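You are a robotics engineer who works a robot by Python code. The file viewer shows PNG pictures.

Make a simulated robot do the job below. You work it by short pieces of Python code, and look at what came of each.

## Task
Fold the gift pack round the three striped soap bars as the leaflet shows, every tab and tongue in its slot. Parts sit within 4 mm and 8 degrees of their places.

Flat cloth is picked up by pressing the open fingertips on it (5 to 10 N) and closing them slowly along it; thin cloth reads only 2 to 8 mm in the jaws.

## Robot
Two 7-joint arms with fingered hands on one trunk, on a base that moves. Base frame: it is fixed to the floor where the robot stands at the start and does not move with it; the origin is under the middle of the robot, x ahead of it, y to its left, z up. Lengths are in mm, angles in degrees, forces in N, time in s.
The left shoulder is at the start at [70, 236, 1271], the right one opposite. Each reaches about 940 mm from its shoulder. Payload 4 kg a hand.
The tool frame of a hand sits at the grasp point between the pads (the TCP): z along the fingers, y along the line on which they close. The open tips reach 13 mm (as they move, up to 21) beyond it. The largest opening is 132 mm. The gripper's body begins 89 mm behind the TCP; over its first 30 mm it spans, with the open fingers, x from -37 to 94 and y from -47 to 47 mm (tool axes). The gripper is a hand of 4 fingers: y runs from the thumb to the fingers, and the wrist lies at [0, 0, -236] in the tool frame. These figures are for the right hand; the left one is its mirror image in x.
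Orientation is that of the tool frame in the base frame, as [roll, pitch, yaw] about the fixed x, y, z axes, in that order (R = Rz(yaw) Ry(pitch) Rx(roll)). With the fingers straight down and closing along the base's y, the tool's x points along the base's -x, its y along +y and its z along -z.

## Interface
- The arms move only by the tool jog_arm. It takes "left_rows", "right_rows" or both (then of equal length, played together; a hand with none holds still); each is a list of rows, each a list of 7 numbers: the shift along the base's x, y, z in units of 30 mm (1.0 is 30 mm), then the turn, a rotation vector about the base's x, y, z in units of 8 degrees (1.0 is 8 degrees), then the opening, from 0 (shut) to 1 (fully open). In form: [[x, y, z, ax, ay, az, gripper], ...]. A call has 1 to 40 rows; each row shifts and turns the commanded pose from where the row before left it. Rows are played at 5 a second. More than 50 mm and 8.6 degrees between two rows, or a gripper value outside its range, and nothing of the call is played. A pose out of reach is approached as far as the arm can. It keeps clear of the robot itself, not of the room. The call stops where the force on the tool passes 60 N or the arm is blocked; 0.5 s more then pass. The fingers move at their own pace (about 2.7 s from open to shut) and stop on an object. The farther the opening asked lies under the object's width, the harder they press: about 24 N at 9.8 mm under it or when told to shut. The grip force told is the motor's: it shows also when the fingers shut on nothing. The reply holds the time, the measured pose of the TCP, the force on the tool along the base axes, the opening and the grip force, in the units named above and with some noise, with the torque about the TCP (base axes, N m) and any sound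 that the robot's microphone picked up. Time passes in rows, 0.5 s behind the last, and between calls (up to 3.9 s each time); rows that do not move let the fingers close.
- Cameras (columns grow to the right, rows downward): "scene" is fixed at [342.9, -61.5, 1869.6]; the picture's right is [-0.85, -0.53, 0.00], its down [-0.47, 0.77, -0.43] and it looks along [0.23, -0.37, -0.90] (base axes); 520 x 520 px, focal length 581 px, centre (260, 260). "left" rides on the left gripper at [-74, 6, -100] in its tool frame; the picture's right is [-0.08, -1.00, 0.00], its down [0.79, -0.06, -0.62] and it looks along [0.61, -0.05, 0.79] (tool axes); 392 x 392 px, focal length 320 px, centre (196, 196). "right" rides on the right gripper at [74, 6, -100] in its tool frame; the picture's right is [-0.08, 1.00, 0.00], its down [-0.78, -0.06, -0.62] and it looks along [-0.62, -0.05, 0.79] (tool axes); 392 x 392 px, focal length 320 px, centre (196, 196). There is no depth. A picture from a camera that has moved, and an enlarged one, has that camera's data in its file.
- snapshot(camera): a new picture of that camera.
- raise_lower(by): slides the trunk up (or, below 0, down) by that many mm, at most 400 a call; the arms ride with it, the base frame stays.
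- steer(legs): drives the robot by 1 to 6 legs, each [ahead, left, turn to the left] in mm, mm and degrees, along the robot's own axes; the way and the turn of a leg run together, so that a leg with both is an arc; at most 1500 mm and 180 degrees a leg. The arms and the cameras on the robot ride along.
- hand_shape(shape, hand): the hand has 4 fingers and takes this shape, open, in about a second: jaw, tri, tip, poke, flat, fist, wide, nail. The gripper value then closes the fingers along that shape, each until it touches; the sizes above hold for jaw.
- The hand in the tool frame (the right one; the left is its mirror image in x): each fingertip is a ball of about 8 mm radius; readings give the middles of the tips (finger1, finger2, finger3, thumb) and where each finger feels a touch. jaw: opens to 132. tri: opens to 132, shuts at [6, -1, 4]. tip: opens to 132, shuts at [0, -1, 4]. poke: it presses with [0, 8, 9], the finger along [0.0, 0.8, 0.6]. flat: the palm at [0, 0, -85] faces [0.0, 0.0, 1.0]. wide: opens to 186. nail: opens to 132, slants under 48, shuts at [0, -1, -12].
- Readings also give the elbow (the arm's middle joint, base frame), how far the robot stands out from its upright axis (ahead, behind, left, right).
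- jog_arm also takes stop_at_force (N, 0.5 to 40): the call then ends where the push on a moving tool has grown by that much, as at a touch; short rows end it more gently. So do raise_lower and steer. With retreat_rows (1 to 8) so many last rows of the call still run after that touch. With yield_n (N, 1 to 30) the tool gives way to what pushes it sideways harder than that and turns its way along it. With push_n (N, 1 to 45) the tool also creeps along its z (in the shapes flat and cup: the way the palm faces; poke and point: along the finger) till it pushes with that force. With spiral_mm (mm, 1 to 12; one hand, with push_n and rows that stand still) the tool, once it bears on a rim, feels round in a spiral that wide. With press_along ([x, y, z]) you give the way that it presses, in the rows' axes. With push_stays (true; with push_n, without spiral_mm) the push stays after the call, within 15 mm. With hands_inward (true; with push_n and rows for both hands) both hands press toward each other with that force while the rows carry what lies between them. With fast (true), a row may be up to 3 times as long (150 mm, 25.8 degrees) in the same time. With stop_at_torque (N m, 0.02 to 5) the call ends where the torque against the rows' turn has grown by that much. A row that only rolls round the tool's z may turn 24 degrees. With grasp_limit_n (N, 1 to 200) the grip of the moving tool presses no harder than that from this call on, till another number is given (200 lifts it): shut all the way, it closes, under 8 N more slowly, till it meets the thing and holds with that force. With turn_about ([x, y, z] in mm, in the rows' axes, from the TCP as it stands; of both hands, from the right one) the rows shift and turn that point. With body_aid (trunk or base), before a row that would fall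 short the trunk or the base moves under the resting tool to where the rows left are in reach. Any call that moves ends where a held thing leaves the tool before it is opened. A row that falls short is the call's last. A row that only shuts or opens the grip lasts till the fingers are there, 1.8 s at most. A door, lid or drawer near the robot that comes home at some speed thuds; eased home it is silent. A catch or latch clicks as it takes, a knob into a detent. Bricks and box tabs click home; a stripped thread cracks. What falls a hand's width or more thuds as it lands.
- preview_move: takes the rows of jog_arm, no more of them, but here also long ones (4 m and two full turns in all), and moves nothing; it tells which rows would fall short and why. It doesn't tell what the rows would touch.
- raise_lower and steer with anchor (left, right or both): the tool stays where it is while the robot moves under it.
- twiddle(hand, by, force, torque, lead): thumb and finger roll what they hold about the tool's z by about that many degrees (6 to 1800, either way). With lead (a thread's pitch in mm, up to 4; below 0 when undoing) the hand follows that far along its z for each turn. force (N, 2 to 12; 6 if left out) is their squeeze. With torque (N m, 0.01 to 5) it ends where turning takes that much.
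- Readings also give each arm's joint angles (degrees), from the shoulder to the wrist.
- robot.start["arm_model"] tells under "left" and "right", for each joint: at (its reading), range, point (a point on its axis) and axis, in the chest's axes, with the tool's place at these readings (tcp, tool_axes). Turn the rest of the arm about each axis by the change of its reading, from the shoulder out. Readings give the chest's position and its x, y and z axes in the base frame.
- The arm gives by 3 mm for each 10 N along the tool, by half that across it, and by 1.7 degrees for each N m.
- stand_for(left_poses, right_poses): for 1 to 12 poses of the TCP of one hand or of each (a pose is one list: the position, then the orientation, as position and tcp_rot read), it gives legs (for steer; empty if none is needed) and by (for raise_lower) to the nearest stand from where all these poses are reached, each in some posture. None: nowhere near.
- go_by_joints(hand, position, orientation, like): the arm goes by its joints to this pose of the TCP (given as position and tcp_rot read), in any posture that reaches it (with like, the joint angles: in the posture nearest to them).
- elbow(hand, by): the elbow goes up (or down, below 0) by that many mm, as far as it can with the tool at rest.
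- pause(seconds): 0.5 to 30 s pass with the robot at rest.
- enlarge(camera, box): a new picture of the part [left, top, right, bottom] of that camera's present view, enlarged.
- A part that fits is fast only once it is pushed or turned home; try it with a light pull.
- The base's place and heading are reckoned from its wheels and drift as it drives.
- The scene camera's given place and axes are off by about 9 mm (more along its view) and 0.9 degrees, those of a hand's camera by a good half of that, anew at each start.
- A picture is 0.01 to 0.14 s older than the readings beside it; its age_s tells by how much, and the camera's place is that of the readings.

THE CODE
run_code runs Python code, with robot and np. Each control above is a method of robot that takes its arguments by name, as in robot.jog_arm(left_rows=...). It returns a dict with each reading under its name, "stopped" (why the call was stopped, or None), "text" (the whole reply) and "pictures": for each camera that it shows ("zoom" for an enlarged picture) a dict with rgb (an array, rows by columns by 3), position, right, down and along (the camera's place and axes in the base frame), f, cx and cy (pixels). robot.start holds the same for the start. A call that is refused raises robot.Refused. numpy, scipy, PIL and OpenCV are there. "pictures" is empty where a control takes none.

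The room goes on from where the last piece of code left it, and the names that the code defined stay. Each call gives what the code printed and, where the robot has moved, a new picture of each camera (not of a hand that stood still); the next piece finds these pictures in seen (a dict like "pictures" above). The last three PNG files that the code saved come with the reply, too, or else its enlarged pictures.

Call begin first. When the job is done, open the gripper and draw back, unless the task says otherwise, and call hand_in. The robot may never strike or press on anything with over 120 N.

Request:
begin()

```text
The code runs in /workdir/runs/start0.
t: 0.0
left_position: [334.9, -40.4, 1163.9]
left_tcp_rot: [179.8, -0.1, 180.0]
left_force: [0.2, -0.7, 0.7]
left_moment: [-0.03, 0.01, -0.01]
left_finger_gap: 131.9
left_gripper_force: 0.0
left_shape: jaw
left_fingertips: [[-23.7, 73.7, 4.9], [0.3, 73.6, 5.2], [22.9, 73.8, 5.5], [-0.1, -77.0, 4.4]]
left_joint angles: [129.3, 8.8, -87.8, 117.2, -77.3, 37.9, -66.4]
left_elbow: [337.6, 257.8, 1489.3]
right_position: [402.7, -552.4, 1049.0]
right_tcp_rot: [179.9, -0.2, 180.0]
right_force: [0.2, 0.2, -0.2]
right_moment: [0.0, 0.03, 0.0]
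right_finger_gap: 132.0
right_gripper_force: 0.1
right_shape: jaw
right_fingertips: [[23.1, 74.0, 5.2], [0.9, 74.3, 5.7], [-22.6, 74.0, 5.0], [0.0, -75.2, 3.8]]
right_joint angles: [-5.7, 118.7, -5.8, 104.7, -70.5, 24.4, 18.9]
right_elbow: [116.7, -540.1, 1430.4]
trunk travel left (down, up): [-750.0, 190.0]
robot x, y, heading: [-4.5, -1.2, -0.1]
stands out: [452.0, 288.0, 320.0, 640.0]
chest position: [3.3, -2.7, 1270.7]
chest axes: [[1.0, 0.0, -0.0026], [0.0, 1.0, 0.002], [0.0026, -0.002, 1.0]]
at 0 s; pictures: scene, right, left
```

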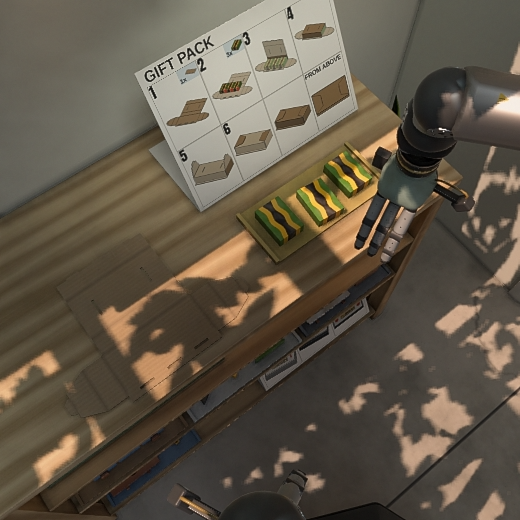

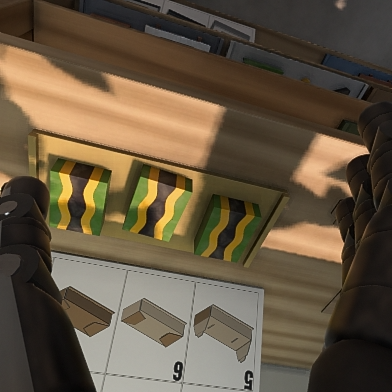

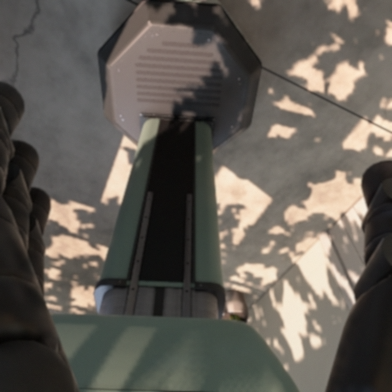

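```python
import numpy as np
from PIL import Image
print(robot.start.keys())
for k,v in robot.start['pictures'].items():
    print(k,{a:b for a,b in v.items() if a!='rgb'})
r=robot.enlarge(camera='scene',box=[130,0,370,220])
Image.fromarray(r['pictures']['zoom']['rgb']).save('a.png')
print(r['pictures']['zoom']['rgb'].shape)
r=robot.enlarge(camera='scene',box=[40,220,270,450])
Image.fromarray(r['pictures']['zoom']['rgb']).save('b.png')
print(r['text'])
print(robot.start['arm_model'])
```

```text
dict_keys(['stopped', 'text', 't', 'left_position', 'left_tcp_rot', 'left_force', 'left_moment', 'left_finger_gap', 'left_gripper_force', 'left_shape', 'left_fingertips', 'left_joint angles', 'left_elbow', 'right_position', 'right_tcp_rot', 'right_force', 'right_moment', 'right_finger_gap', 'right_gripper_force', 'right_shape', 'right_fingertips', 'right_joint angles', 'right_elbow', 'trunk travel left (down, up)', 'robot x, y, heading', 'stands out', 'chest position', 'chest axes', 'pictures', 'arm_model'])
scene {'position': array([ 342.9,  -61.5, 1869.6]), 'right': array([-0.8507, -0.5256,  0.    ]), 'down': array([-0.474 ,  0.7672, -0.432 ]), 'along': array([ 0.2271, -0.3676, -0.9019]), 'f': 580.8, 'cx': 260.0, 'cy': 260.0, 'age_s': 0.035}
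right {'position': array([ 329.8, -546. , 1149.5]), 'right': array([0.0758, 0.9971, 0.001 ]), 'down': array([ 0.7859, -0.0604,  0.6153]), 'along': array([ 0.6136, -0.0459, -0.7883]), 'f': 320.4, 'cx': 196.0, 'cy': 196.0, 'age_s': 0.029}
left {'position': array([ 406.9,  -33.9, 1264.2]), 'right': array([ 7.870e-02, -9.969e-01, -7.000e-04]), 'down': array([-0.7847, -0.0624,  0.6168]), 'along': array([-0.6149, -0.048 , -0.7872]), 'f': 320.4, 'cx': 196.0, 'cy': 196.0, 'age_s': 0.037}
(520, 520, 3)
2.26 times; it has an f, cx and cy of its own
{'left': {'at': [129.32, 8.84, -87.76, 117.22, -77.32, 37.87, -66.44], 'range': [[-66.0, 170.0], [-23.0, 147.0], [-147.0, 147.0], [2.0, 144.0], [-84.0, 84.0], [-115.0, 115.0], [-172.0, 172.0]], 'point': [[66.7, 164.8, 0.1], [66.7, 238.0, 0.0], [146.2, 254.2, 65.4], [334.6, 260.9, 222.1], [282.8, -14.8, 193.4], [327.3, -34.2, 131.6], [327.5, -34.3, 76.6]], 'axis': [[0.0, -1.0, 0.002], [-0.6357, 0.0015, 0.7719], [-0.7628, -0.1549, -0.6278], [0.6398, -0.0401, -0.7675], [-0.7212, 0.3138, -0.6176], [0.3996, 0.9167, -0.0009], [-0.004, 0.0027, 1.0]], 'slides': [False, False, False, False, False, False, False], 'tcp': [328.2, -34.8, -104.7], 'tool_axes': [[-1.0, -0.0001, -0.004], [-0.0001, 1.0, -0.0027], [0.004, -0.0027, -1.0]]}, 'right': {'at': [-5.69, 118.65, -5.84, 104.72, -70.5, 24.38, 18.95], 'range': [[-66.0, 170.0], [-23.0, 147.0], [-147.0, 147.0], [2.0, 144.0], [-84.0, 84.0], [-115.0, 115.0], [-172.0, 172.0]], 'point': [[66.7, -159.7, 0.8], [66.7, -233.0, 0.9], [71.5, -324.3, 50.8], [113.6, -539.0, 161.5], [385.5, -516.9, 90.4], [396.3, -547.8, 19.0], [396.6, -547.9, -36.0]], 'axis': [[0.0, -1.0, 0.002], [-0.9953, 0.0002, 0.0966], [0.0463, -0.8766, 0.479], [0.1856, 0.4787, 0.8581], [0.2942, -0.8603, 0.4163], [0.9457, 0.325, 0.0032], [0.0043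, -0.0027, -1.0]], 'slides': [False, False, False, False, False, False, False], 'tcp': [397.4, -548.4, -217.3], 'tool_axes': [[-1.0, -0.0003, -0.0043], [-0.0003, 1.0, -0.0027], [0.0043, -0.0027, -1.0]]}}
at 0 s; pictures: a.png, b.png
```

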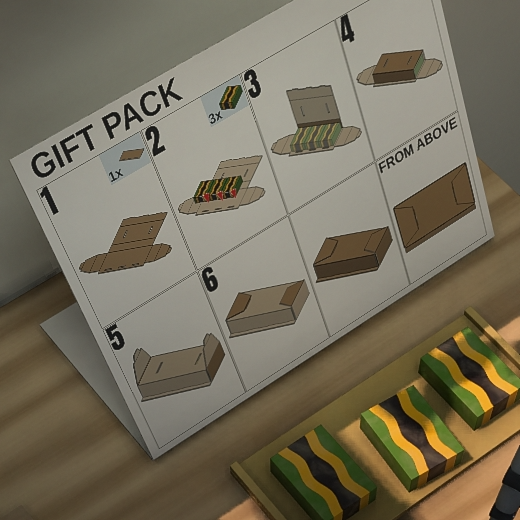

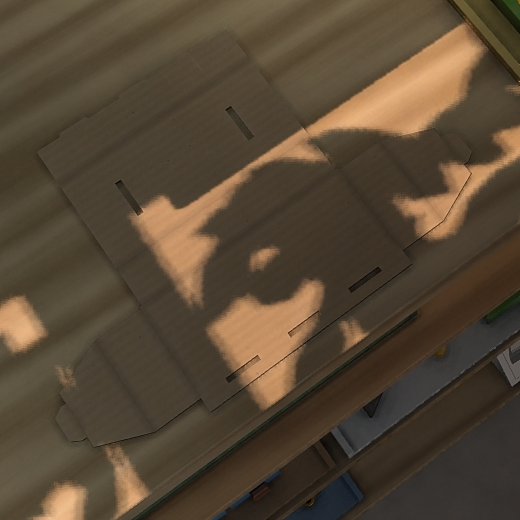

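```python
def zoom(cam,box,name=None,rot=0,size=None):
    r=robot.enlarge(camera=cam,box=box)
    p=r['pictures']['zoom']
    im=Image.fromarray(p['rgb'])
    if size: im=im.resize((size,size),Image.LANCZOS)
    if rot: im=im.rotate(rot,Image.BICUBIC)
    if name: im.save(name)
    return p
zoom('scene',[150,60,237,147],'a.png',size=900)
zoom('scene',[198,40,268,110],'b.png',size=900)
zoom('scene',[245,5,345,105],'c.png',size=900)
```

```text
at 0 s; pictures: a.png, b.png, c.png
```

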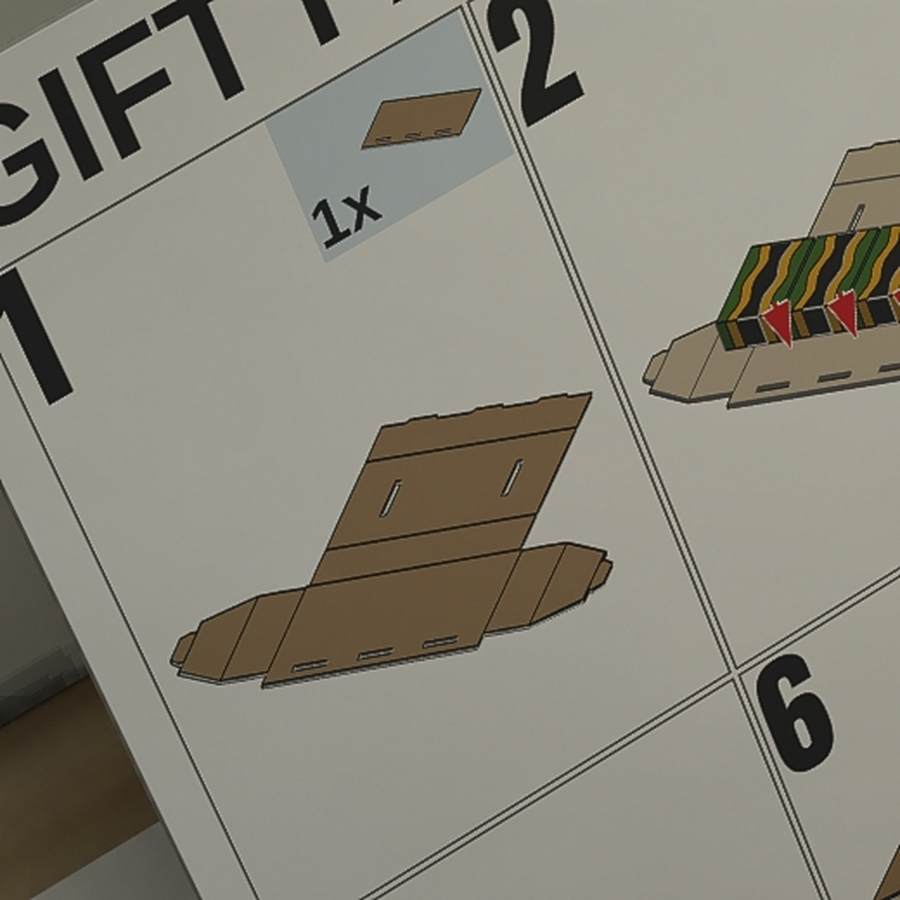

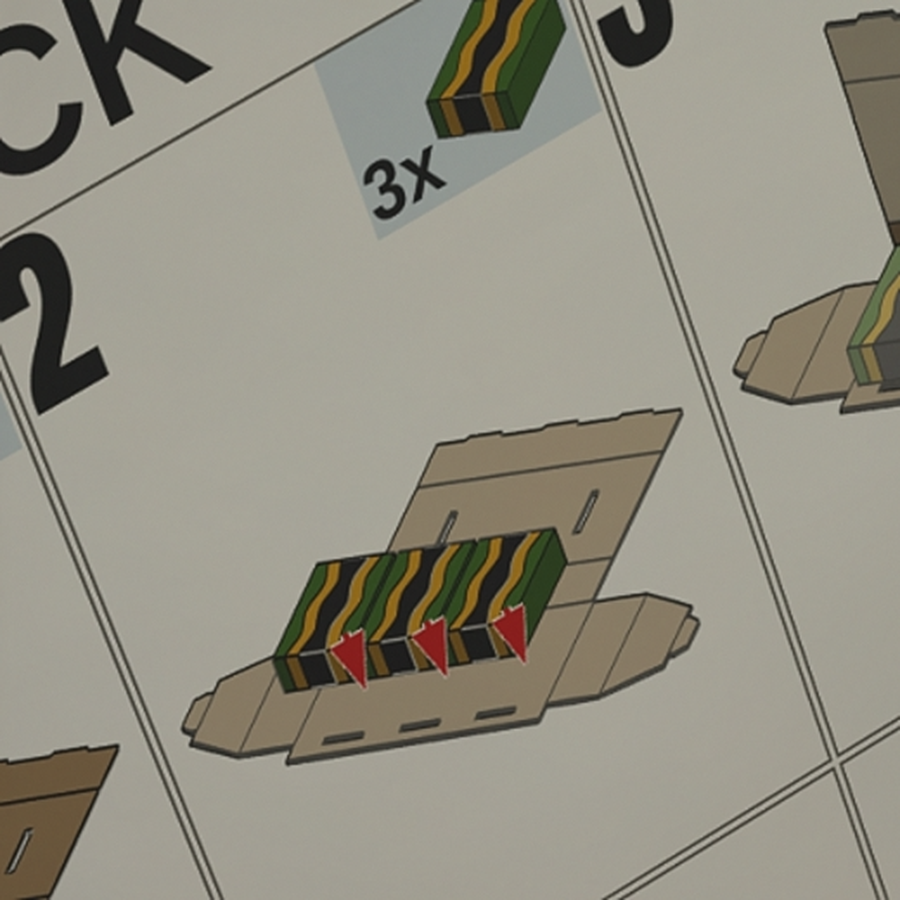

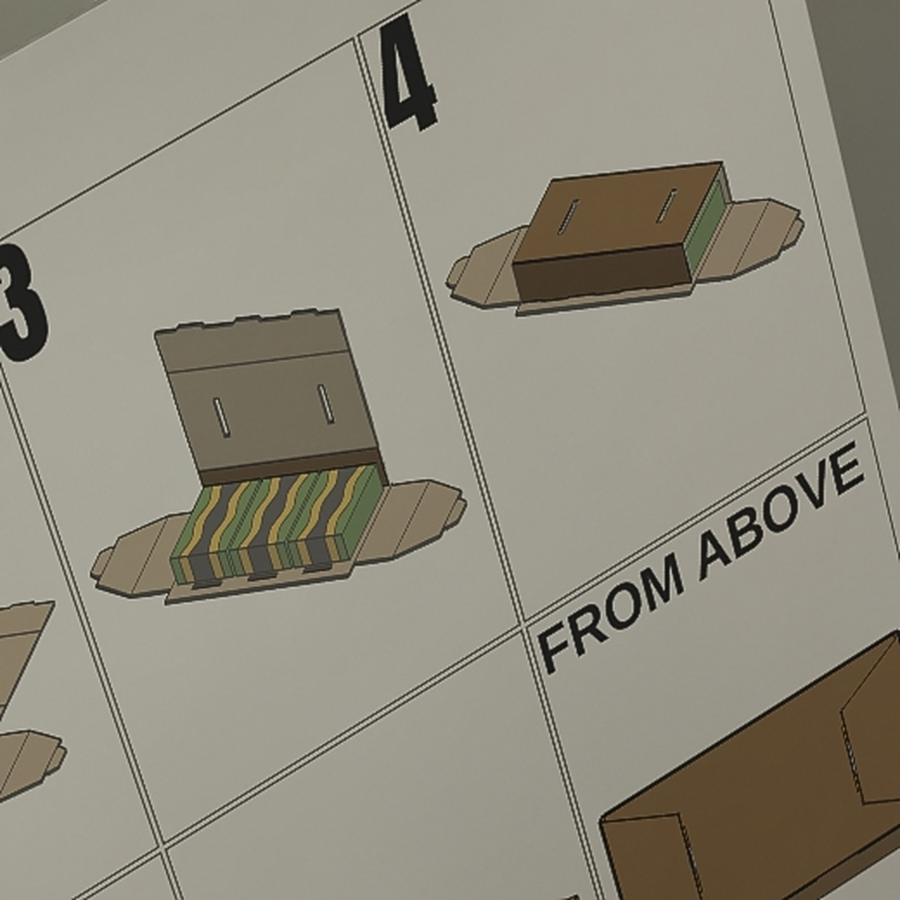

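```python
zoom('scene',[175,130,250,205],'a.png',size=900)
zoom('scene',[220,105,290,175],'b.png',size=900)
zoom('scene',[268,55,358,145],'c.png',size=900)
```

```text
at 0 s; pictures: a.png, b.png, c.png
```

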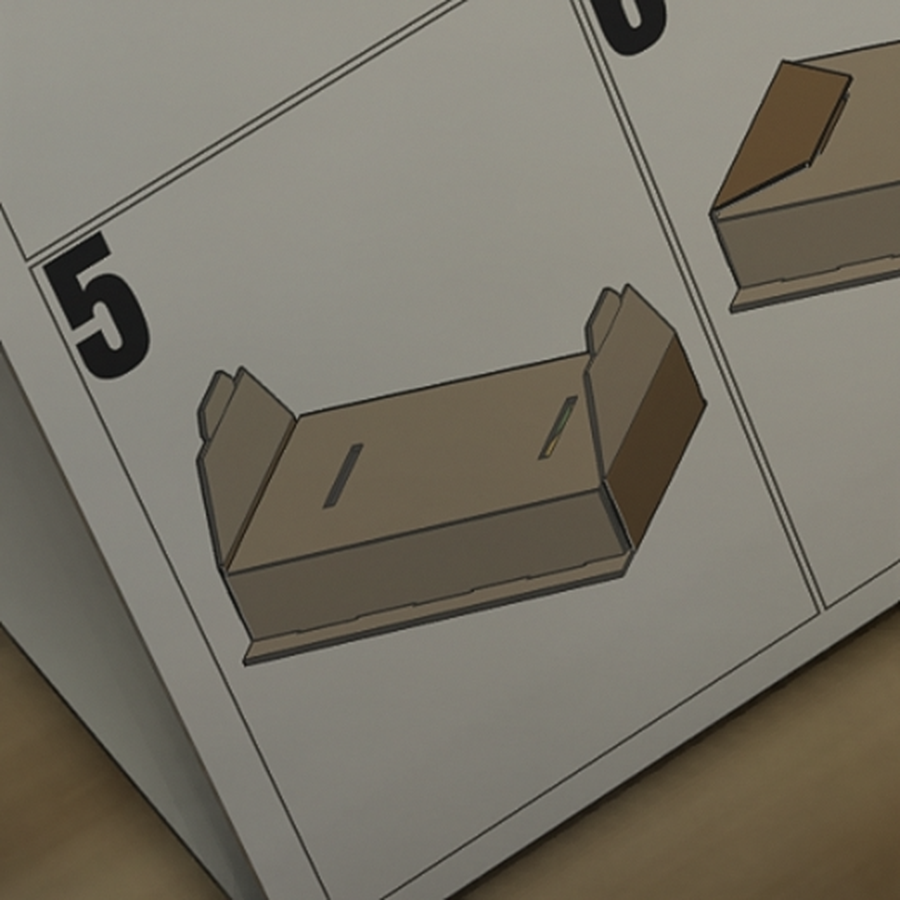

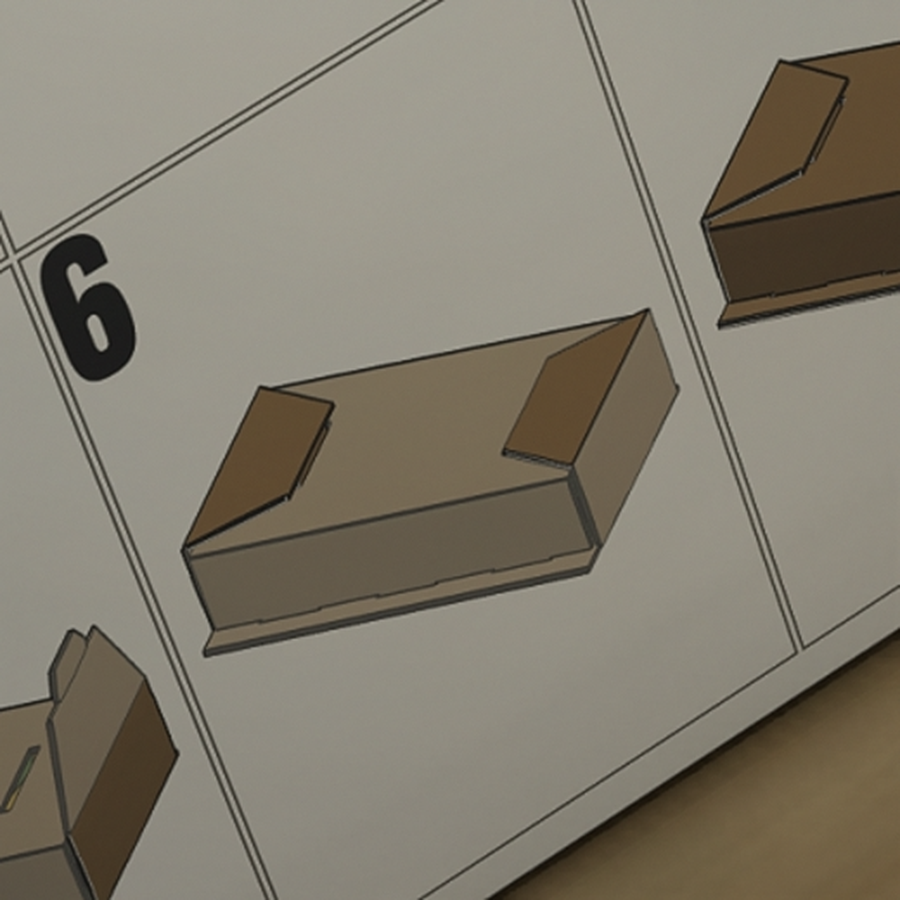

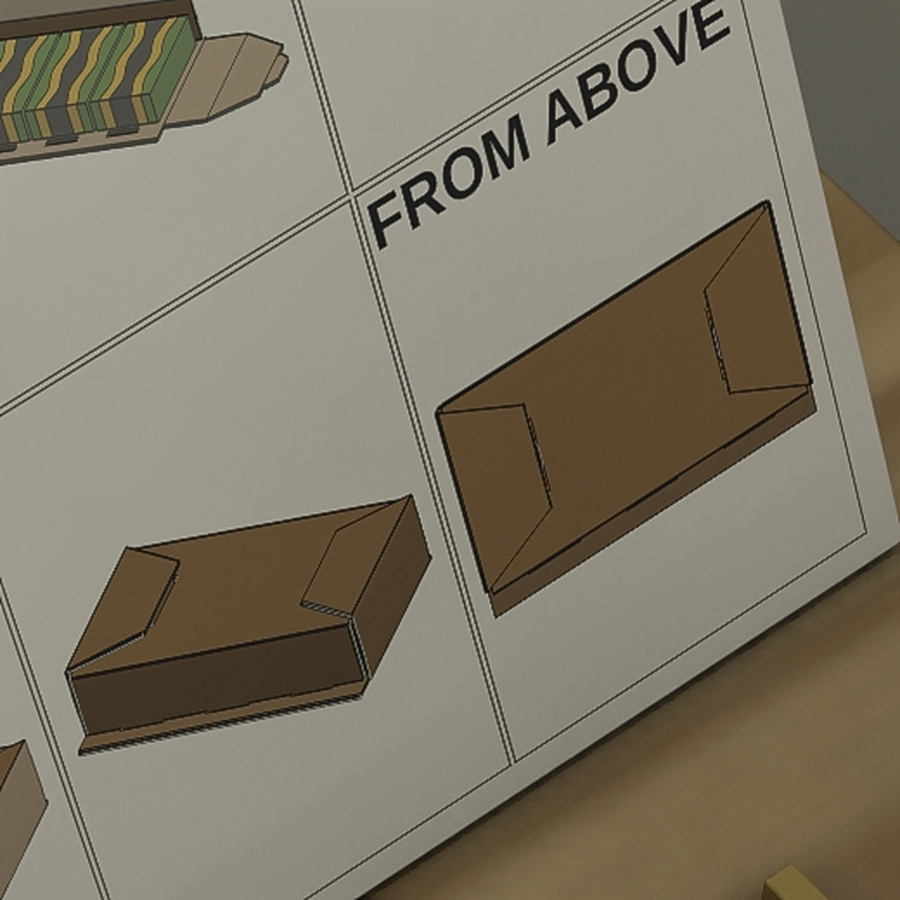

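```python
import cv2
from scipy.spatial.transform import Rotation as Rot
def ray(p,u,v):
    d=np.array(p['along'])+np.array(p['right'])*(u-p['cx'])/p['f']+np.array(p['down'])*(v-p['cy'])/p['f']
    return np.array(p['position'],float),d/np.linalg.norm(d)
def onz(p,u,v,z):
    o,d=ray(p,u,v); return o+d*(z-o[2])/d[2]
def proj(p,X):
    X=np.array(X,float)-p['position']
    zc=X@np.array(p['along'])
    return np.stack([p['cx']+p['f']*(X@np.array(p['right']))/zc,p['cy']+p['f']*(X@np.array(p['down']))/zc],-1)
def tri(obs):
    A=np.zeros((3,3));b=np.zeros(3)
    for p,u,v in obs:
        o,d=ray(p,u,v);M=np.eye(3)-np.outer(d,d);A+=M;b+=M@o
    X=np.linalg.solve(A,b)
    return X,[round(float(np.linalg.norm(np.cross(X-ray(p,u,v)[0],ray(p,u,v)[1]))),1) for p,u,v in obs]
pa=zoom('scene',[230,130,390,290],'a.png',size=1040)
pb=zoom('right',[20,80,300,360],'b.png',size=784)
print({a:b for a,b in pa.items() if a!='rgb'})
```

```text
{'position': array([ 342.9,  -61.5, 1869.6]), 'right': array([-0.8507, -0.5256,  0.    ]), 'down': array([-0.474 ,  0.7672, -0.432 ]), 'along': array([ 0.2271, -0.3676, -0.9019]), 'f': 1887.7, 'cx': 97.5, 'cy': 422.5, 'age_s': 0.035}
at 0 s; pictures: a.png, b.png
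```

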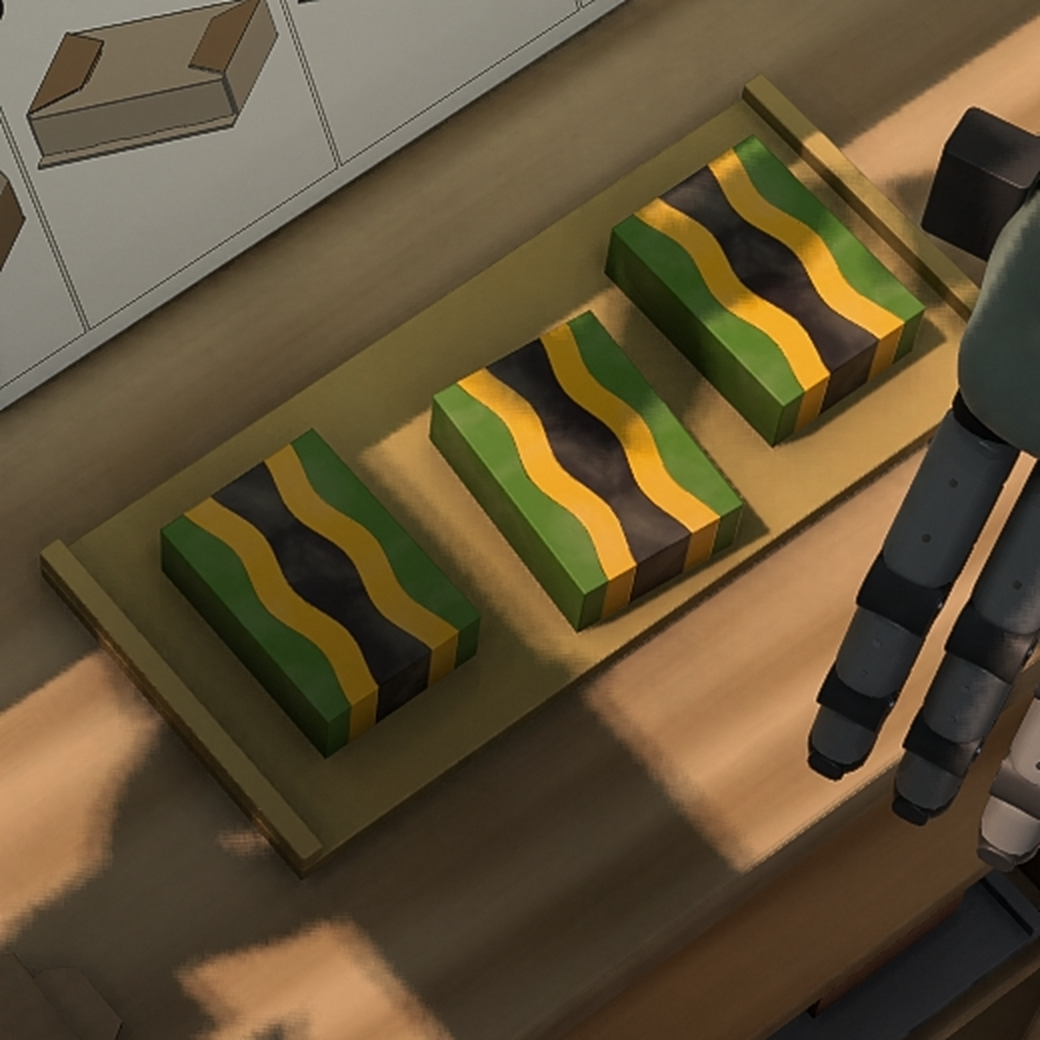

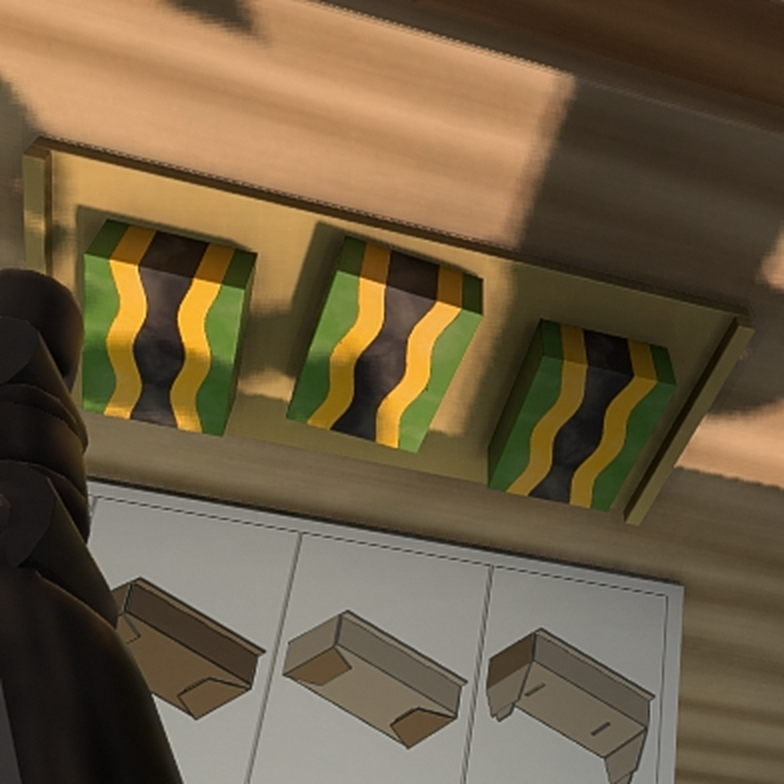

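```python
pairs={'1NL':((328,722),(676,383)),'1NR':((480,620),(543,357)),'1FR':((312,429),(490,488)),'1FL':((161,530),(611,511)),
'2NL':((584,594),(482,310)),'2NR':((743,503),(335,272)),'2FR':((591,311),(287,417)),'2FL':((433,397),(416,453)),
'3NL':((781,407),(250,289)),'3NR':((925,308),(84,255)),'3FL':((611,231),(222,436)),'1NLb':((328,757),(667,348)),'2NLb':((580,631),(482,279))}
for k,(a,b) in pairs.items():
    X,e=tri([(pa,a[0]/2,a[1]/2),(pb,b[0]/2,b[1]/2)]);print(k,X.round(1),e)
```

```text
1NL [ 566.8 -500.8  901.2] [10.8, 10.8]
1NR [ 546.3 -550.6  904.9] [10.6, 10.6]
1FR [ 622.1 -578.9  900.4] [13.7, 13.7]
1FL [ 641.6 -527.   899.8] [13.1, 13.1]
2NL [ 523.5 -571.8  906.4] [12.0, 12.0]
2NR [ 498.8 -618.8  912.5] [12.0, 12.0]
2FR [ 572.8 -656.5  901.7] [14.6, 14.6]
2FL [ 597.5 -607.2  901. ] [13.4, 13.4]
3NL [ 505.3 -651.8  910.6] [14.2, 14.2]
3NR [ 488.3 -707.   905.9] [14.7, 14.7]
3FL [ 584.  -687.3  897.6] [14.7, 14.7]
1NLb [ 565.8 -500.8  881.2] [10.4, 10.4]
2NLb [ 522.3 -571.1  888.6] [11.1, 11.1]
at 0 s; pictures: none, as the robot has not moved
```

```python
def rect(p,z,c,ang,w,h,s=2.0,grid=50,gain=1.0,name=None):
    # top view: image up = direction ang (deg), image right = to the right of it; c centre; w,h in mm
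    a=np.radians(ang);up=np.array([np.cos(a),np.sin(a),0]);rt=np.array([np.sin(a),-np.cos(a),0])
    W,H=int(w*s),int(h*s)
    uu,vv=np.meshgrid((np.arange(W)-W/2)/s,(np.arange(H)-H/2)/s)
    X=np.array([c[0],c[1],z])+uu[...,None]*rt-vv[...,None]*up
    q=proj(p,X).astype(np.float32)-0.5
    im=cv2.remap(np.ascontiguousarray(p['rgb']),q[...,0],q[...,1],cv2.INTER_CUBIC)
    if gain!=1: im=np.clip(255*(im/255.)**(1/gain),0,255).astype(np.uint8)
    if grid:
        for k in range(-20,21):
            x=int(W/2+k*grid*s);y=int(H/2+k*grid*s)
            if 0<=x<W: cv2.line(im,(x,0),(x,8),(255,255,0),1);cv2.putText(im,str(k*grid),(x+2,18),0,0.35,(255,255,0))
            if 0<=y<H: cv2.line(im,(0,y),(8,y),(255,255,0),1);cv2.putText(im,str(-k*grid),(10,y+4),0,0.35,(255,255,0))
    if name: Image.fromarray(im).save(name)
    return im
ps=robot.start['pictures']['scene']
rect(ps,875,(600,-300),0,1200,700,s=1,gain=1.4,name='a.png')
pz=zoom('scene',[40,220,270,450])
rect(pz,875,(720,-220),-20,500,400,s=2,gain=1.6,name='b.png');
```

```text
at 0 s; pictures: a.png, b.png
```

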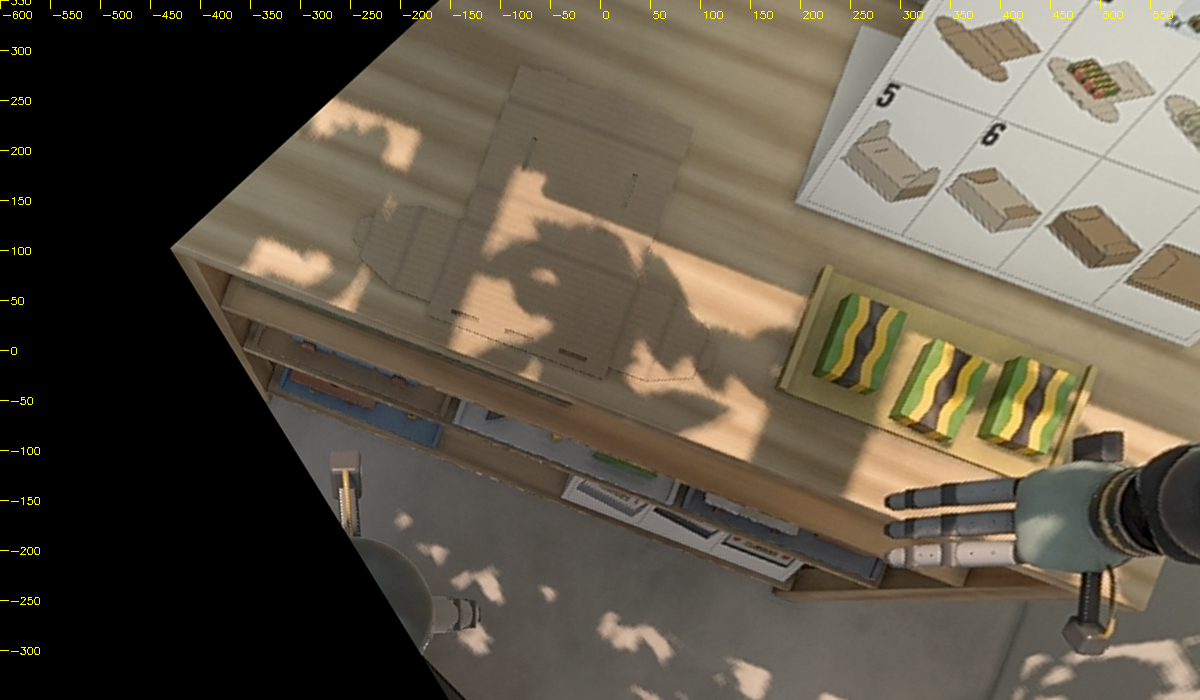

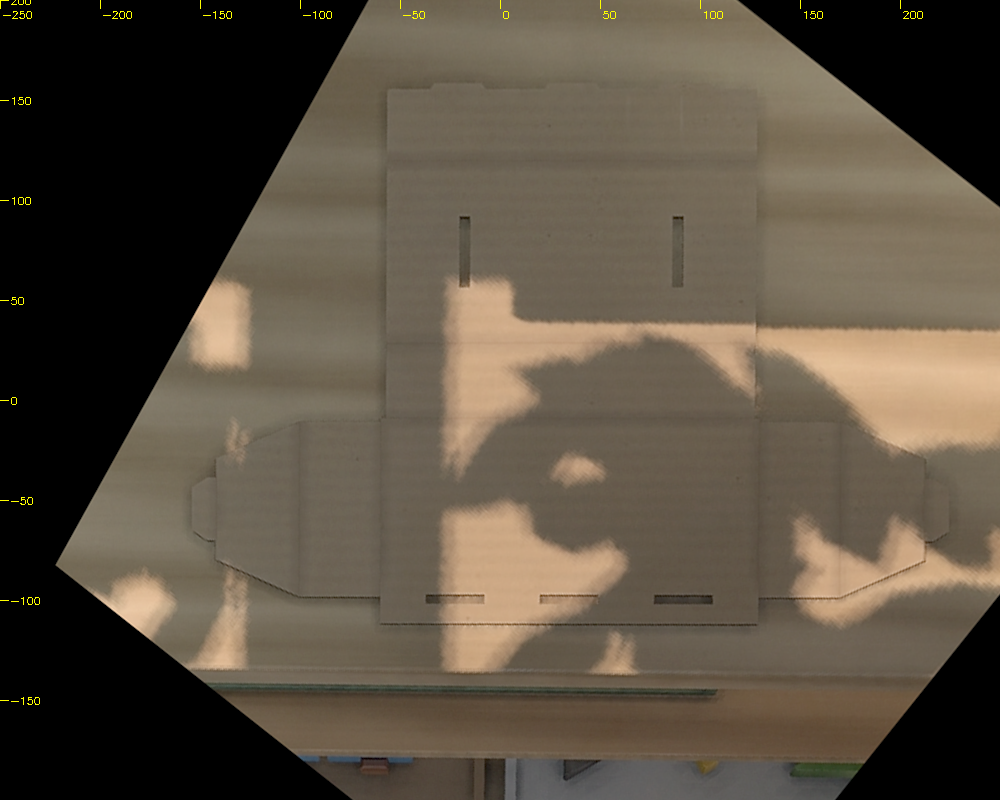

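```python
S={}
def upd(r):
    global S
    S=r; return r
def brief(r,h=None):
    out=[f"t={r['t']} stopped={r['stopped']}"]
    for k in (['left','right'] if h is None else [h]):
        if k+'_position' in r:
            out.append(f"{k}: p={r[k+'_position']} rot={r[k+'_tcp_rot']} F={r[k+'_force']} gap={r[k+'_finger_gap']} gf={r[k+'_gripper_force']} q={r[k+'_joint angles']}")
    print('\n'.join(out))
r=upd(robot.steer(legs=[[0,0,-20],[200,0,0]]))
print(r['text'])
```

```text
t: 3.3
left_position: [493.0, -220.4, 1163.1]
left_tcp_rot: [180.0, -0.2, 160.0]
left_force: [0.2, -0.1, 0.2]
left_moment: [-0.03, 0.02, 0.05]
left_finger_gap: 131.9
left_gripper_force: 0.0
left_shape: jaw
left_fingertips: [[-23.7, 73.7, 4.9], [0.3, 73.6, 5.2], [22.9, 73.8, 5.5], [-0.1, -77.0, 4.4]]
left_joint angles: [129.3, 8.8, -87.8, 117.1, -77.4, 37.9, -66.6]
left_elbow: [596.5, 57.3, 1491.1]
right_position: [380.7, -725.8, 1048.3]
right_tcp_rot: [179.8, -0.3, 160.0]
right_force: [0.6, -1.3, -0.9]
right_moment: [0.01, 0.02, 0.0]
right_finger_gap: 132.0
right_gripper_force: 0.0
right_shape: jaw
right_fingertips: [[23.1, 74.0, 5.2], [0.9, 74.3, 5.7], [-22.6, 74.0, 5.0], [0.0, -75.2, 3.8]]
right_joint angles: [-6.0, 118.7, -5.7, 104.6, -70.5, 24.5, 18.9]
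right_elbow: [117.7, -617.1, 1430.4]
trunk travel left (down, up): [-750.0, 190.0]
robot x, y, heading: [189.6, -65.8, -20.1]
stands out: [454.0, 288.0, 320.0, 640.0]
chest position: [194.9, -72.0, 1270.4]
chest axes: [[0.9397, -0.342, -0.0038], [0.342, 0.9397, 0.002], [0.0029, -0.0032, 1.0]]
at 3 s; pictures: scene, right, left
```

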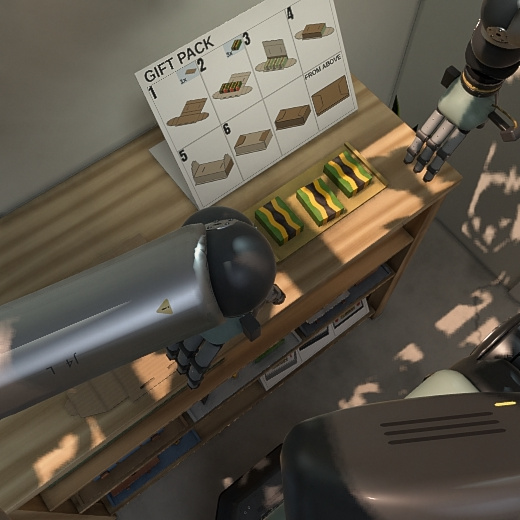

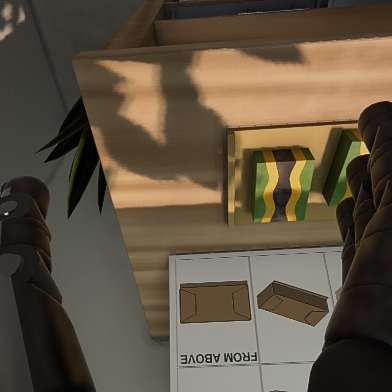

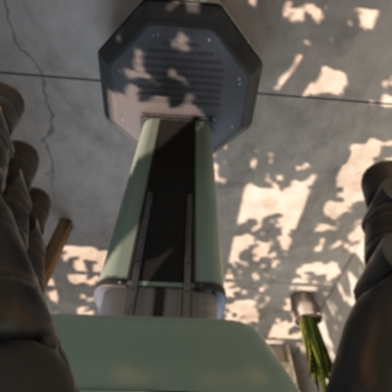

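```python
TH=-20.0
RT=Rot.from_euler('z',TH,degrees=True).as_matrix()
def T2B(p): return np.array(p,float)@RT.T
def B2T(p): return np.array(p,float)@RT
def eul(e): return Rot.from_euler('xyz',e,degrees=True).as_matrix()
def Rx(a): return Rot.from_euler('x',a,degrees=True).as_matrix()
def Ry(a): return Rot.from_euler('y',a,degrees=True).as_matrix()
def Rz(a): return Rot.from_euler('z',a,degrees=True).as_matrix()
def pose(h,r=None):
    r=r or S
    return B2T(r[h+'_position']), RT.T@eul(r[h+'_tcp_rot'])
def force(h,r=None):
    r=r or S
    return B2T(r[h+'_force'])
def camT(p):
    q=dict(p)
    for k in ['position','right','down','along']: q[k]=B2T(p[k])
    return q
GR={'left':1.0,'right':1.0}
DOWN={'right':eul([180,0,180]),'left':eul([180,0,0])}
def mkrows(start,wps,g0,step=25,astep=7.5):
    # wps: list of (p,R,g[,n])
    p0,R0=start;rows=[];g=g0
    for w in wps:
        p=p0 if w[0] is None else np.array(w[0],float);R=R0 if w[1] is None else w[1]
        g1=g if len(w)<3 or w[2] is None else w[2]
        rv=Rot.from_matrix(R@R0.T).as_rotvec(degrees=True)
        n=w[3] if len(w)>3 else int(max(1,np.ceil(np.linalg.norm(p-p0)/step-1e-6),np.ceil(np.linalg.norm(rv)/astep-1e-6)))
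        for i in range(n):
            rows.append([float(x) for x in list(T2B(p-p0)/n/30)+list(T2B(rv)/n/8)+[g1]])
        p0,R0,g=p,R,g1
    return rows,(p0,R0),g
CMD={}
def show(h=None,r=None):
    r=r or S
    print(f"t={r['t']} stopped={r['stopped']}")
    for k in (['left','right'] if h is None else [h]):
        if k+'_position' in r:
            p,R=pose(k,r)
            print(f" {k}: p={p.round(1)} z={R[:,2].round(3)} y={R[:,1].round(3)} F={force(k,r).round(1)} gap={r[k+'_finger_gap']} gf={r[k+'_gripper_force']} q={np.round(r[k+'_joint angles']).astype(int)}")
    ex=[l for l in r['text'].split('\n') if not l.startswith(('left_','right_','t:','trunk travel','robot x','stands out','chest '))]
    if ex: print('  ',ex)
def upd(r):
    global S
    S={**S,**r}; return r
def go(h,wps,step=25,astep=7.5,usecmd=False,quiet=False,**kw):
    st=CMD[h] if usecmd and h in CMD else pose(h)
    rows,end,g=mkrows(st,wps,GR[h],step,astep)
    for i in range(0,len(rows),40):
        r=upd(robot.jog_arm(**{h+'_rows':rows[i:i+40]},**kw))
        if r['stopped']: break
    GR[h]=g
    CMD[h]=end if not r['stopped'] else pose(h)
    if not quiet: show(h,r)
    return r
def prev(h,wps,step=45,astep=8):
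    rows,end,g=mkrows(pose(h),[(w[0],w[1],None,1) for w in wps],GR[h])
    r=robot.preview_move(**{h+'_rows':rows});print(r['text']);return r
AM=robot.start['arm_model']
def fk(h,q,r=None,full=False):
    r=r or S;m=AM[h]
    R=np.eye(3);t=np.zeros(3);pts=[]
    for i in range(7):
        a=np.array(m['axis'][i]);a=a/np.linalg.norm(a);c=np.array(m['point'][i])
        pts.append(R@c+t)
        Ri=Rot.from_rotvec(a*np.radians(q[i]-m['at'][i])).as_matrix()
        t=R@(c-Ri@c)+t;R=R@Ri
    C=np.array(r['chest axes']).T;c0=np.array(r['chest position'])
    p=B2T(C@(R@np.array(m['tcp'])+t)+c0);Rt=RT.T@C@R@np.array(m['tool_axes']).T
    if full: return p,Rt,B2T(np.array(pts)@C.T+c0)
    return p,Rt
from scipy.optimize import least_squares
def ik(h,p,R,q0=None,w=0.02):
    q0=np.array(S[h+'_joint angles'] if q0 is None else q0,float);rg=np.array(AM[h]['range'])
    def f(q):
        a,b=fk(h,q);return np.r_[a-p,3*Rot.from_matrix(b@R.T).as_rotvec(degrees=True),w*(q-q0)]
    s=least_squares(f,np.clip(q0,rg[:,0]+2.1,rg[:,1]-2.1),bounds=(rg[:,0]+2,rg[:,1]-2))
    return s.x,np.linalg.norm(s.fun[:6])
for h in ['left','right']:
    print(fk(h,S[h+'_joint angles'],full=True),pose(h))
show()
prev('left',[([600,200,1100],Rz(-90)@DOWN['right']),([600,200,1100],DOWN['left'])])
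prev('left',[([600,200,1100],Rz(90)@DOWN['right']),([600,200,1100],DOWN['left'])])
```

```text
(array([ 535.9789994 ,  -35.56340569, 1164.39186072]), array([[-1.00001522e+00,  2.94596379e-04, -3.96362847e-04],
       [ 3.13022908e-04,  1.00000566e+00,  1.76968374e-04],
       [ 3.76611522e-04,  1.62014893e-04, -1.00002078e+00]]), array([[ 274.4683917 ,  163.80309397, 1270.57614   ],
       [ 274.46645563,  237.00329877, 1270.62253994],
       [ 354.24731515,  253.00132797, 1335.73207587],
       [ 543.31750243,  259.21768075, 1491.64948401],
       [ 491.81420515,  -16.51398602, 1462.7212155 ],
       [ 536.11797977,  -35.6431954 , 1400.6964646 ],
       [ 536.07606419,  -35.58501019, 1345.69554802]])) (array([ 538.64970164,  -38.49232296, 1163.1       ]), array([[-9.99993908e-01,  2.23379389e-16, -3.49065142e-03],
       [ 2.06906953e-16,  1.00000000e+00,  1.23064666e-16],
       [ 3.49065142e-03,  1.22406425e-16, -9.99993908e-01]]))
(array([ 604.23268607, -548.89162656, 1049.9363753 ]), array([[-1.00001338e+00, -6.62641294e-04, -2.46671428e-03],
       [-6.43713308e-04,  1.00000554e+00,  1.51533905e-04],
       [ 2.44628082e-03,  1.39187344e-04, -1.00001911e+00]]), array([[ 274.4780267 , -160.69833117, 1270.62714   ],
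       [ 274.47972899, -233.99853597, 1270.58054164],
       [ 279.74954207, -325.35536517, 1320.33127721],
       [ 322.90662315, -540.14144451, 1430.46250897],
       [ 594.38240381, -518.12201544, 1357.73258248],
       [ 604.73163274, -548.9654184 , 1286.24134856],
       [ 604.65948808, -548.90861695, 1231.24000676]])) (array([ 605.97920076, -551.8218356 , 1048.3       ]), array([[-9.99986292e-01,  1.82769246e-05, -5.23593193e-03],
       [ 1.91396822e-16,  9.99993908e-01,  3.49065142e-03],
       [ 5.23596383e-03,  3.49060357e-03, -9.99980200e-01]]))
t=3.3 stopped=None
 left: p=[ 538.6  -38.5 1163.1] z=[-0.003  0.    -1.   ] y=[0. 1. 0.] F=[ 0.2 -0.   0.2] gap=131.9 gf=0.0 q=[129   9 -88 117 -77  38 -67]
 right: p=[ 606.  -551.8 1048.3] z=[-0.005  0.003 -1.   ] y=[0.    1.    0.003] F=[ 1.  -1.  -0.9] gap=132.0 gf=0.0 q=[ -6 119  -6 105 -70  24  19]
left hand would fall short: row 1, 2 (row 1: joint 3, 7 at its end (1 is at the shoulder); short by 16.0 mm and 6.0 degrees; another posture of the arm reaches the last pose; with body_aid the robot looks for a place from which the rows are in reach)
left fingertips at the last pose, as now bent (base frame): [[583.0, -77.0, 1096.0], [605.0, -85.0, 1096.0], [627.0, -93.0, 1096.0], [656.0, 56.0, 1097.0]]
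every row is in reach
left fingertips at the last pose, as now bent (base frame): [[583.0, -77.0, 1096.0], [605.0, -85.0, 1096.0], [627.0, -93.0, 1096.0], [656.0, 56.0, 1097.0]]
at 3 s; pictures: scene
```

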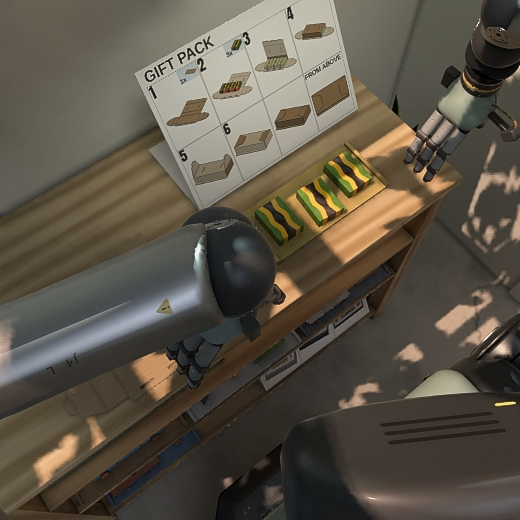

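```python
def gbj(h,p,R,like=None):
    kw={} if like is None else {'like':[float(x) for x in like]}
    r=upd(robot.go_by_joints(hand=h,position=[float(x) for x in T2B(p)],orientation=[float(x) for x in Rot.from_matrix(RT@R).as_euler('xyz',degrees=True)],**kw))
    CMD[h]=(np.array(p,float),R);show(h,r);return r
q,e=ik('left',[560,330,1120],DOWN['left'],q0=S['right_joint angles']);print(q.round(),e,fk('left',q,full=True)[2].round())
if e<2: gbj('left',[560,330,1120],DOWN['left'],like=q)
```

```text
[ -5. 130.  19. 137. -65.  35.  63.] 0.0127940487806635 [[ 274.  164. 1271.]
 [ 274.  237. 1271.]
 [ 280.  316. 1338.]
 [ 323.  495. 1500.]
 [ 520.  310. 1421.]
 [ 560.  330. 1356.]
 [ 560.  330. 1301.]]
Traceback (most recent call last):
  File "code9", line 7, in <module>
    if e<2: gbj('left',[560,330,1120],DOWN['left'],like=q)
            ~~~^^^^^^^^^^^^^^^^^^^^^^^^^^^^^^^^^^^^^^^^^^^
  File "code9", line 4, in gbj
    r=upd(robot.go_by_joints(hand=h,position=[float(x) for x in T2B(p)],orientation=[float(x) for x in Rot.from_matrix(RT@R).as_euler('xyz',degrees=True)],**kw))
          ~~~~~~~~~~~~~~~~~~^^^^^^^^^^^^^^^^^^^^^^^^^^^^^^^^^^^^^^^^^^^^^^^^^^^^^^^^^^^^^^^^^^^^^^^^^^^^^^^^^^^^^^^^^^^^^^^^^^^^^^^^^^^^^^^^^^^^^^^^^^^^^^^^^^^^
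Refused: it found no way there; nothing moved
at 3 s; pictures: scene
```

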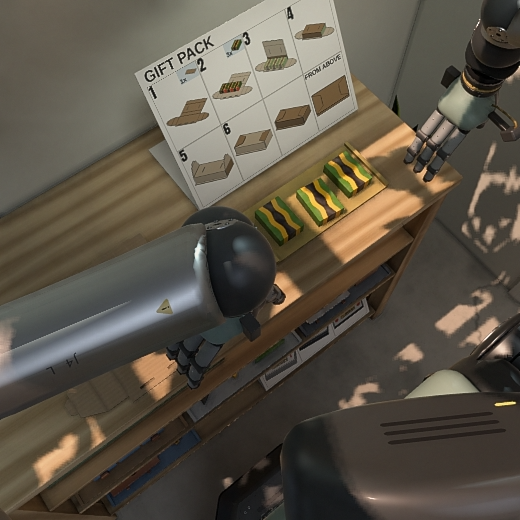

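```python
r=go('left',[([620,100,1130],Rz(90)@DOWN['right']),([620,280,1100],DOWN['left'])])
print(r['left_elbow'],B2T(r['left_elbow']))
```

```text
t=9.4 stopped=None
 left: p=[ 614.5  280.8 1103.2] z=[-0.005 -0.002 -1.   ] y=[-0.003 -1.     0.002] F=[-0.3  0.5  0.2] gap=131.9 gf=0.1 q=[ 144   53 -128  128  -78   29   67]
   ["left joints allow a turn about the tool's z of: [240.0, -100.0]"]
[568.2, 326.0, 1444.3] [ 422.43478041  500.67563981 1444.3       ]
at 9 s; pictures: scene, left
```

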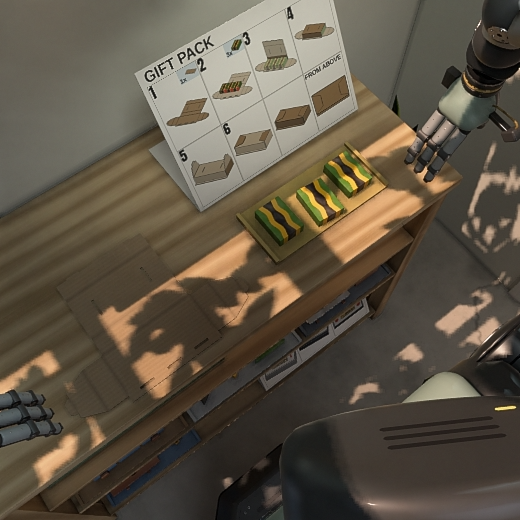

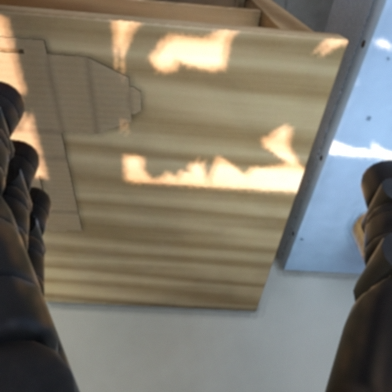

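```python
VIEWS=[]
def snap(cam,name=None,size=None,rot=0,gain=1.0,store=True):
    r=robot.snapshot(camera=cam); p=camT(r['pictures'][cam]); p['cam']=cam
    if cam!='scene':
        rr=r if cam+'_position' in r else S
        p['tp'],p['tR']=pose(cam,rr)
    if store: VIEWS.append(p)
    if name: save(p['rgb'],name,size,rot,gain)
    return p
def save(rgb,name,size=None,rot=0,gain=1.0):
    if gain!=1: rgb=np.clip(255*(rgb/255.)**(1/gain),0,255).astype(np.uint8)
    im=Image.fromarray(rgb)
    if size: im=im.resize((size,int(size*im.size[1]/im.size[0])),Image.LANCZOS)
    if rot: im=im.rotate(rot,Image.BICUBIC)
    im.save(name)
go('left',[([620,330,1100],DOWN['left'])])
go('right',[([620,-380,1080],DOWN['right'])])
snap('right','a.png',784,gain=1.3)
go('right',[([640,0,1080],DOWN['right'])])
snap('right','b.png',784,gain=1.3)
go('right',[([700,0,1100],Ry(25)@DOWN['right'])])
p=snap('right','c.png',784,gain=1.3)
print({a:b for a,b in p.items() if a!='rgb'})
```

```text
t=10.4 stopped=None
 left: p=[ 622.7  333.4 1096.8] z=[-0.     0.002 -1.   ] y=[ 0.002 -1.    -0.002] F=[ 0.7 -0.1  0.2] gap=131.9 gf=0.1 q=[ 147   59 -133  124  -82   26   57]
   ["left joints allow a turn about the tool's z of: [230.0, -110.0]"]
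t=12.9 stopped=None
 right: p=[ 621.2 -376.1 1083.4] z=[ 0.003 -0.005 -1.   ] y=[ 0.     1.    -0.005] F=[ 0.4 -0.1 -0.4] gap=132.0 gf=0.1 q=[-17 128  18 124 -67  28  51]
   ["right joints allow a turn about the tool's z of: [120.0, -230.0]"]
t=16.3 stopped=None
 right: p=[ 629.2 -121.7 1077. ] z=[ 0.002 -0.    -1.   ] y=[ 0.003  1.    -0.   ] F=[-0.7  0.6 -0.6] gap=132.0 gf=0.0 q=[-63 147  82 123 -84  22  89]
   ['right hand out of reach, approached as far as the arm can: row 12 (row 12: joint 2, 5 at its end (1 is at the shoulder); short by 26.0 mm and 0.0 degrees)', "right joints allow a turn about the tool's z of: [80.0, -260.0]"]
t=16.7 stopped=None
 right: p=[ 629.7 -119.6 1077.3] z=[-0.009  0.007 -1.   ] y=[0.    1.    0.007] F=[ 0.  -1.5  0. ] gap=132.0 gf=0.1 q=[-64 147  82 122 -84  22  89]
   ['right hand out of reach, approached as far as the arm can: row 1 (row 1: joint 2, 5 at its end (1 is at the shoulder); short by 22.0 mm and 4.0 degrees)', "right joints allow a turn about the tool's z of: [80.0, -260.0]"]
{'position': array([ 557.67292379, -114.14863148, 1179.1       ]), 'right': array([0.07978504, 0.99680265, 0.0047    ]), 'down': array([ 0.78883937, -0.06598013,  0.611     ]), 'along': array([ 0.60943515, -0.04497311, -0.7916    ]), 'f': 320.4, 'cx': 196.0, 'cy': 196.0, 'age_s': 0.036, 'cam': 'right', 'tp': array([ 629.69689851, -119.64654615, 1077.3       ]), 'tR': array([[-9.99961923e-01,  6.09222158e-05, -8.72632284e-03],
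       [ 1.58210310e-16,  9.99975631e-01,  6.98126030e-03],
       [ 8.72653550e-03,  6.98099447e-03, -9.99937555e-01]])}
at 17 s; pictures: scene, right, left, a.png, b.png, c.png
```

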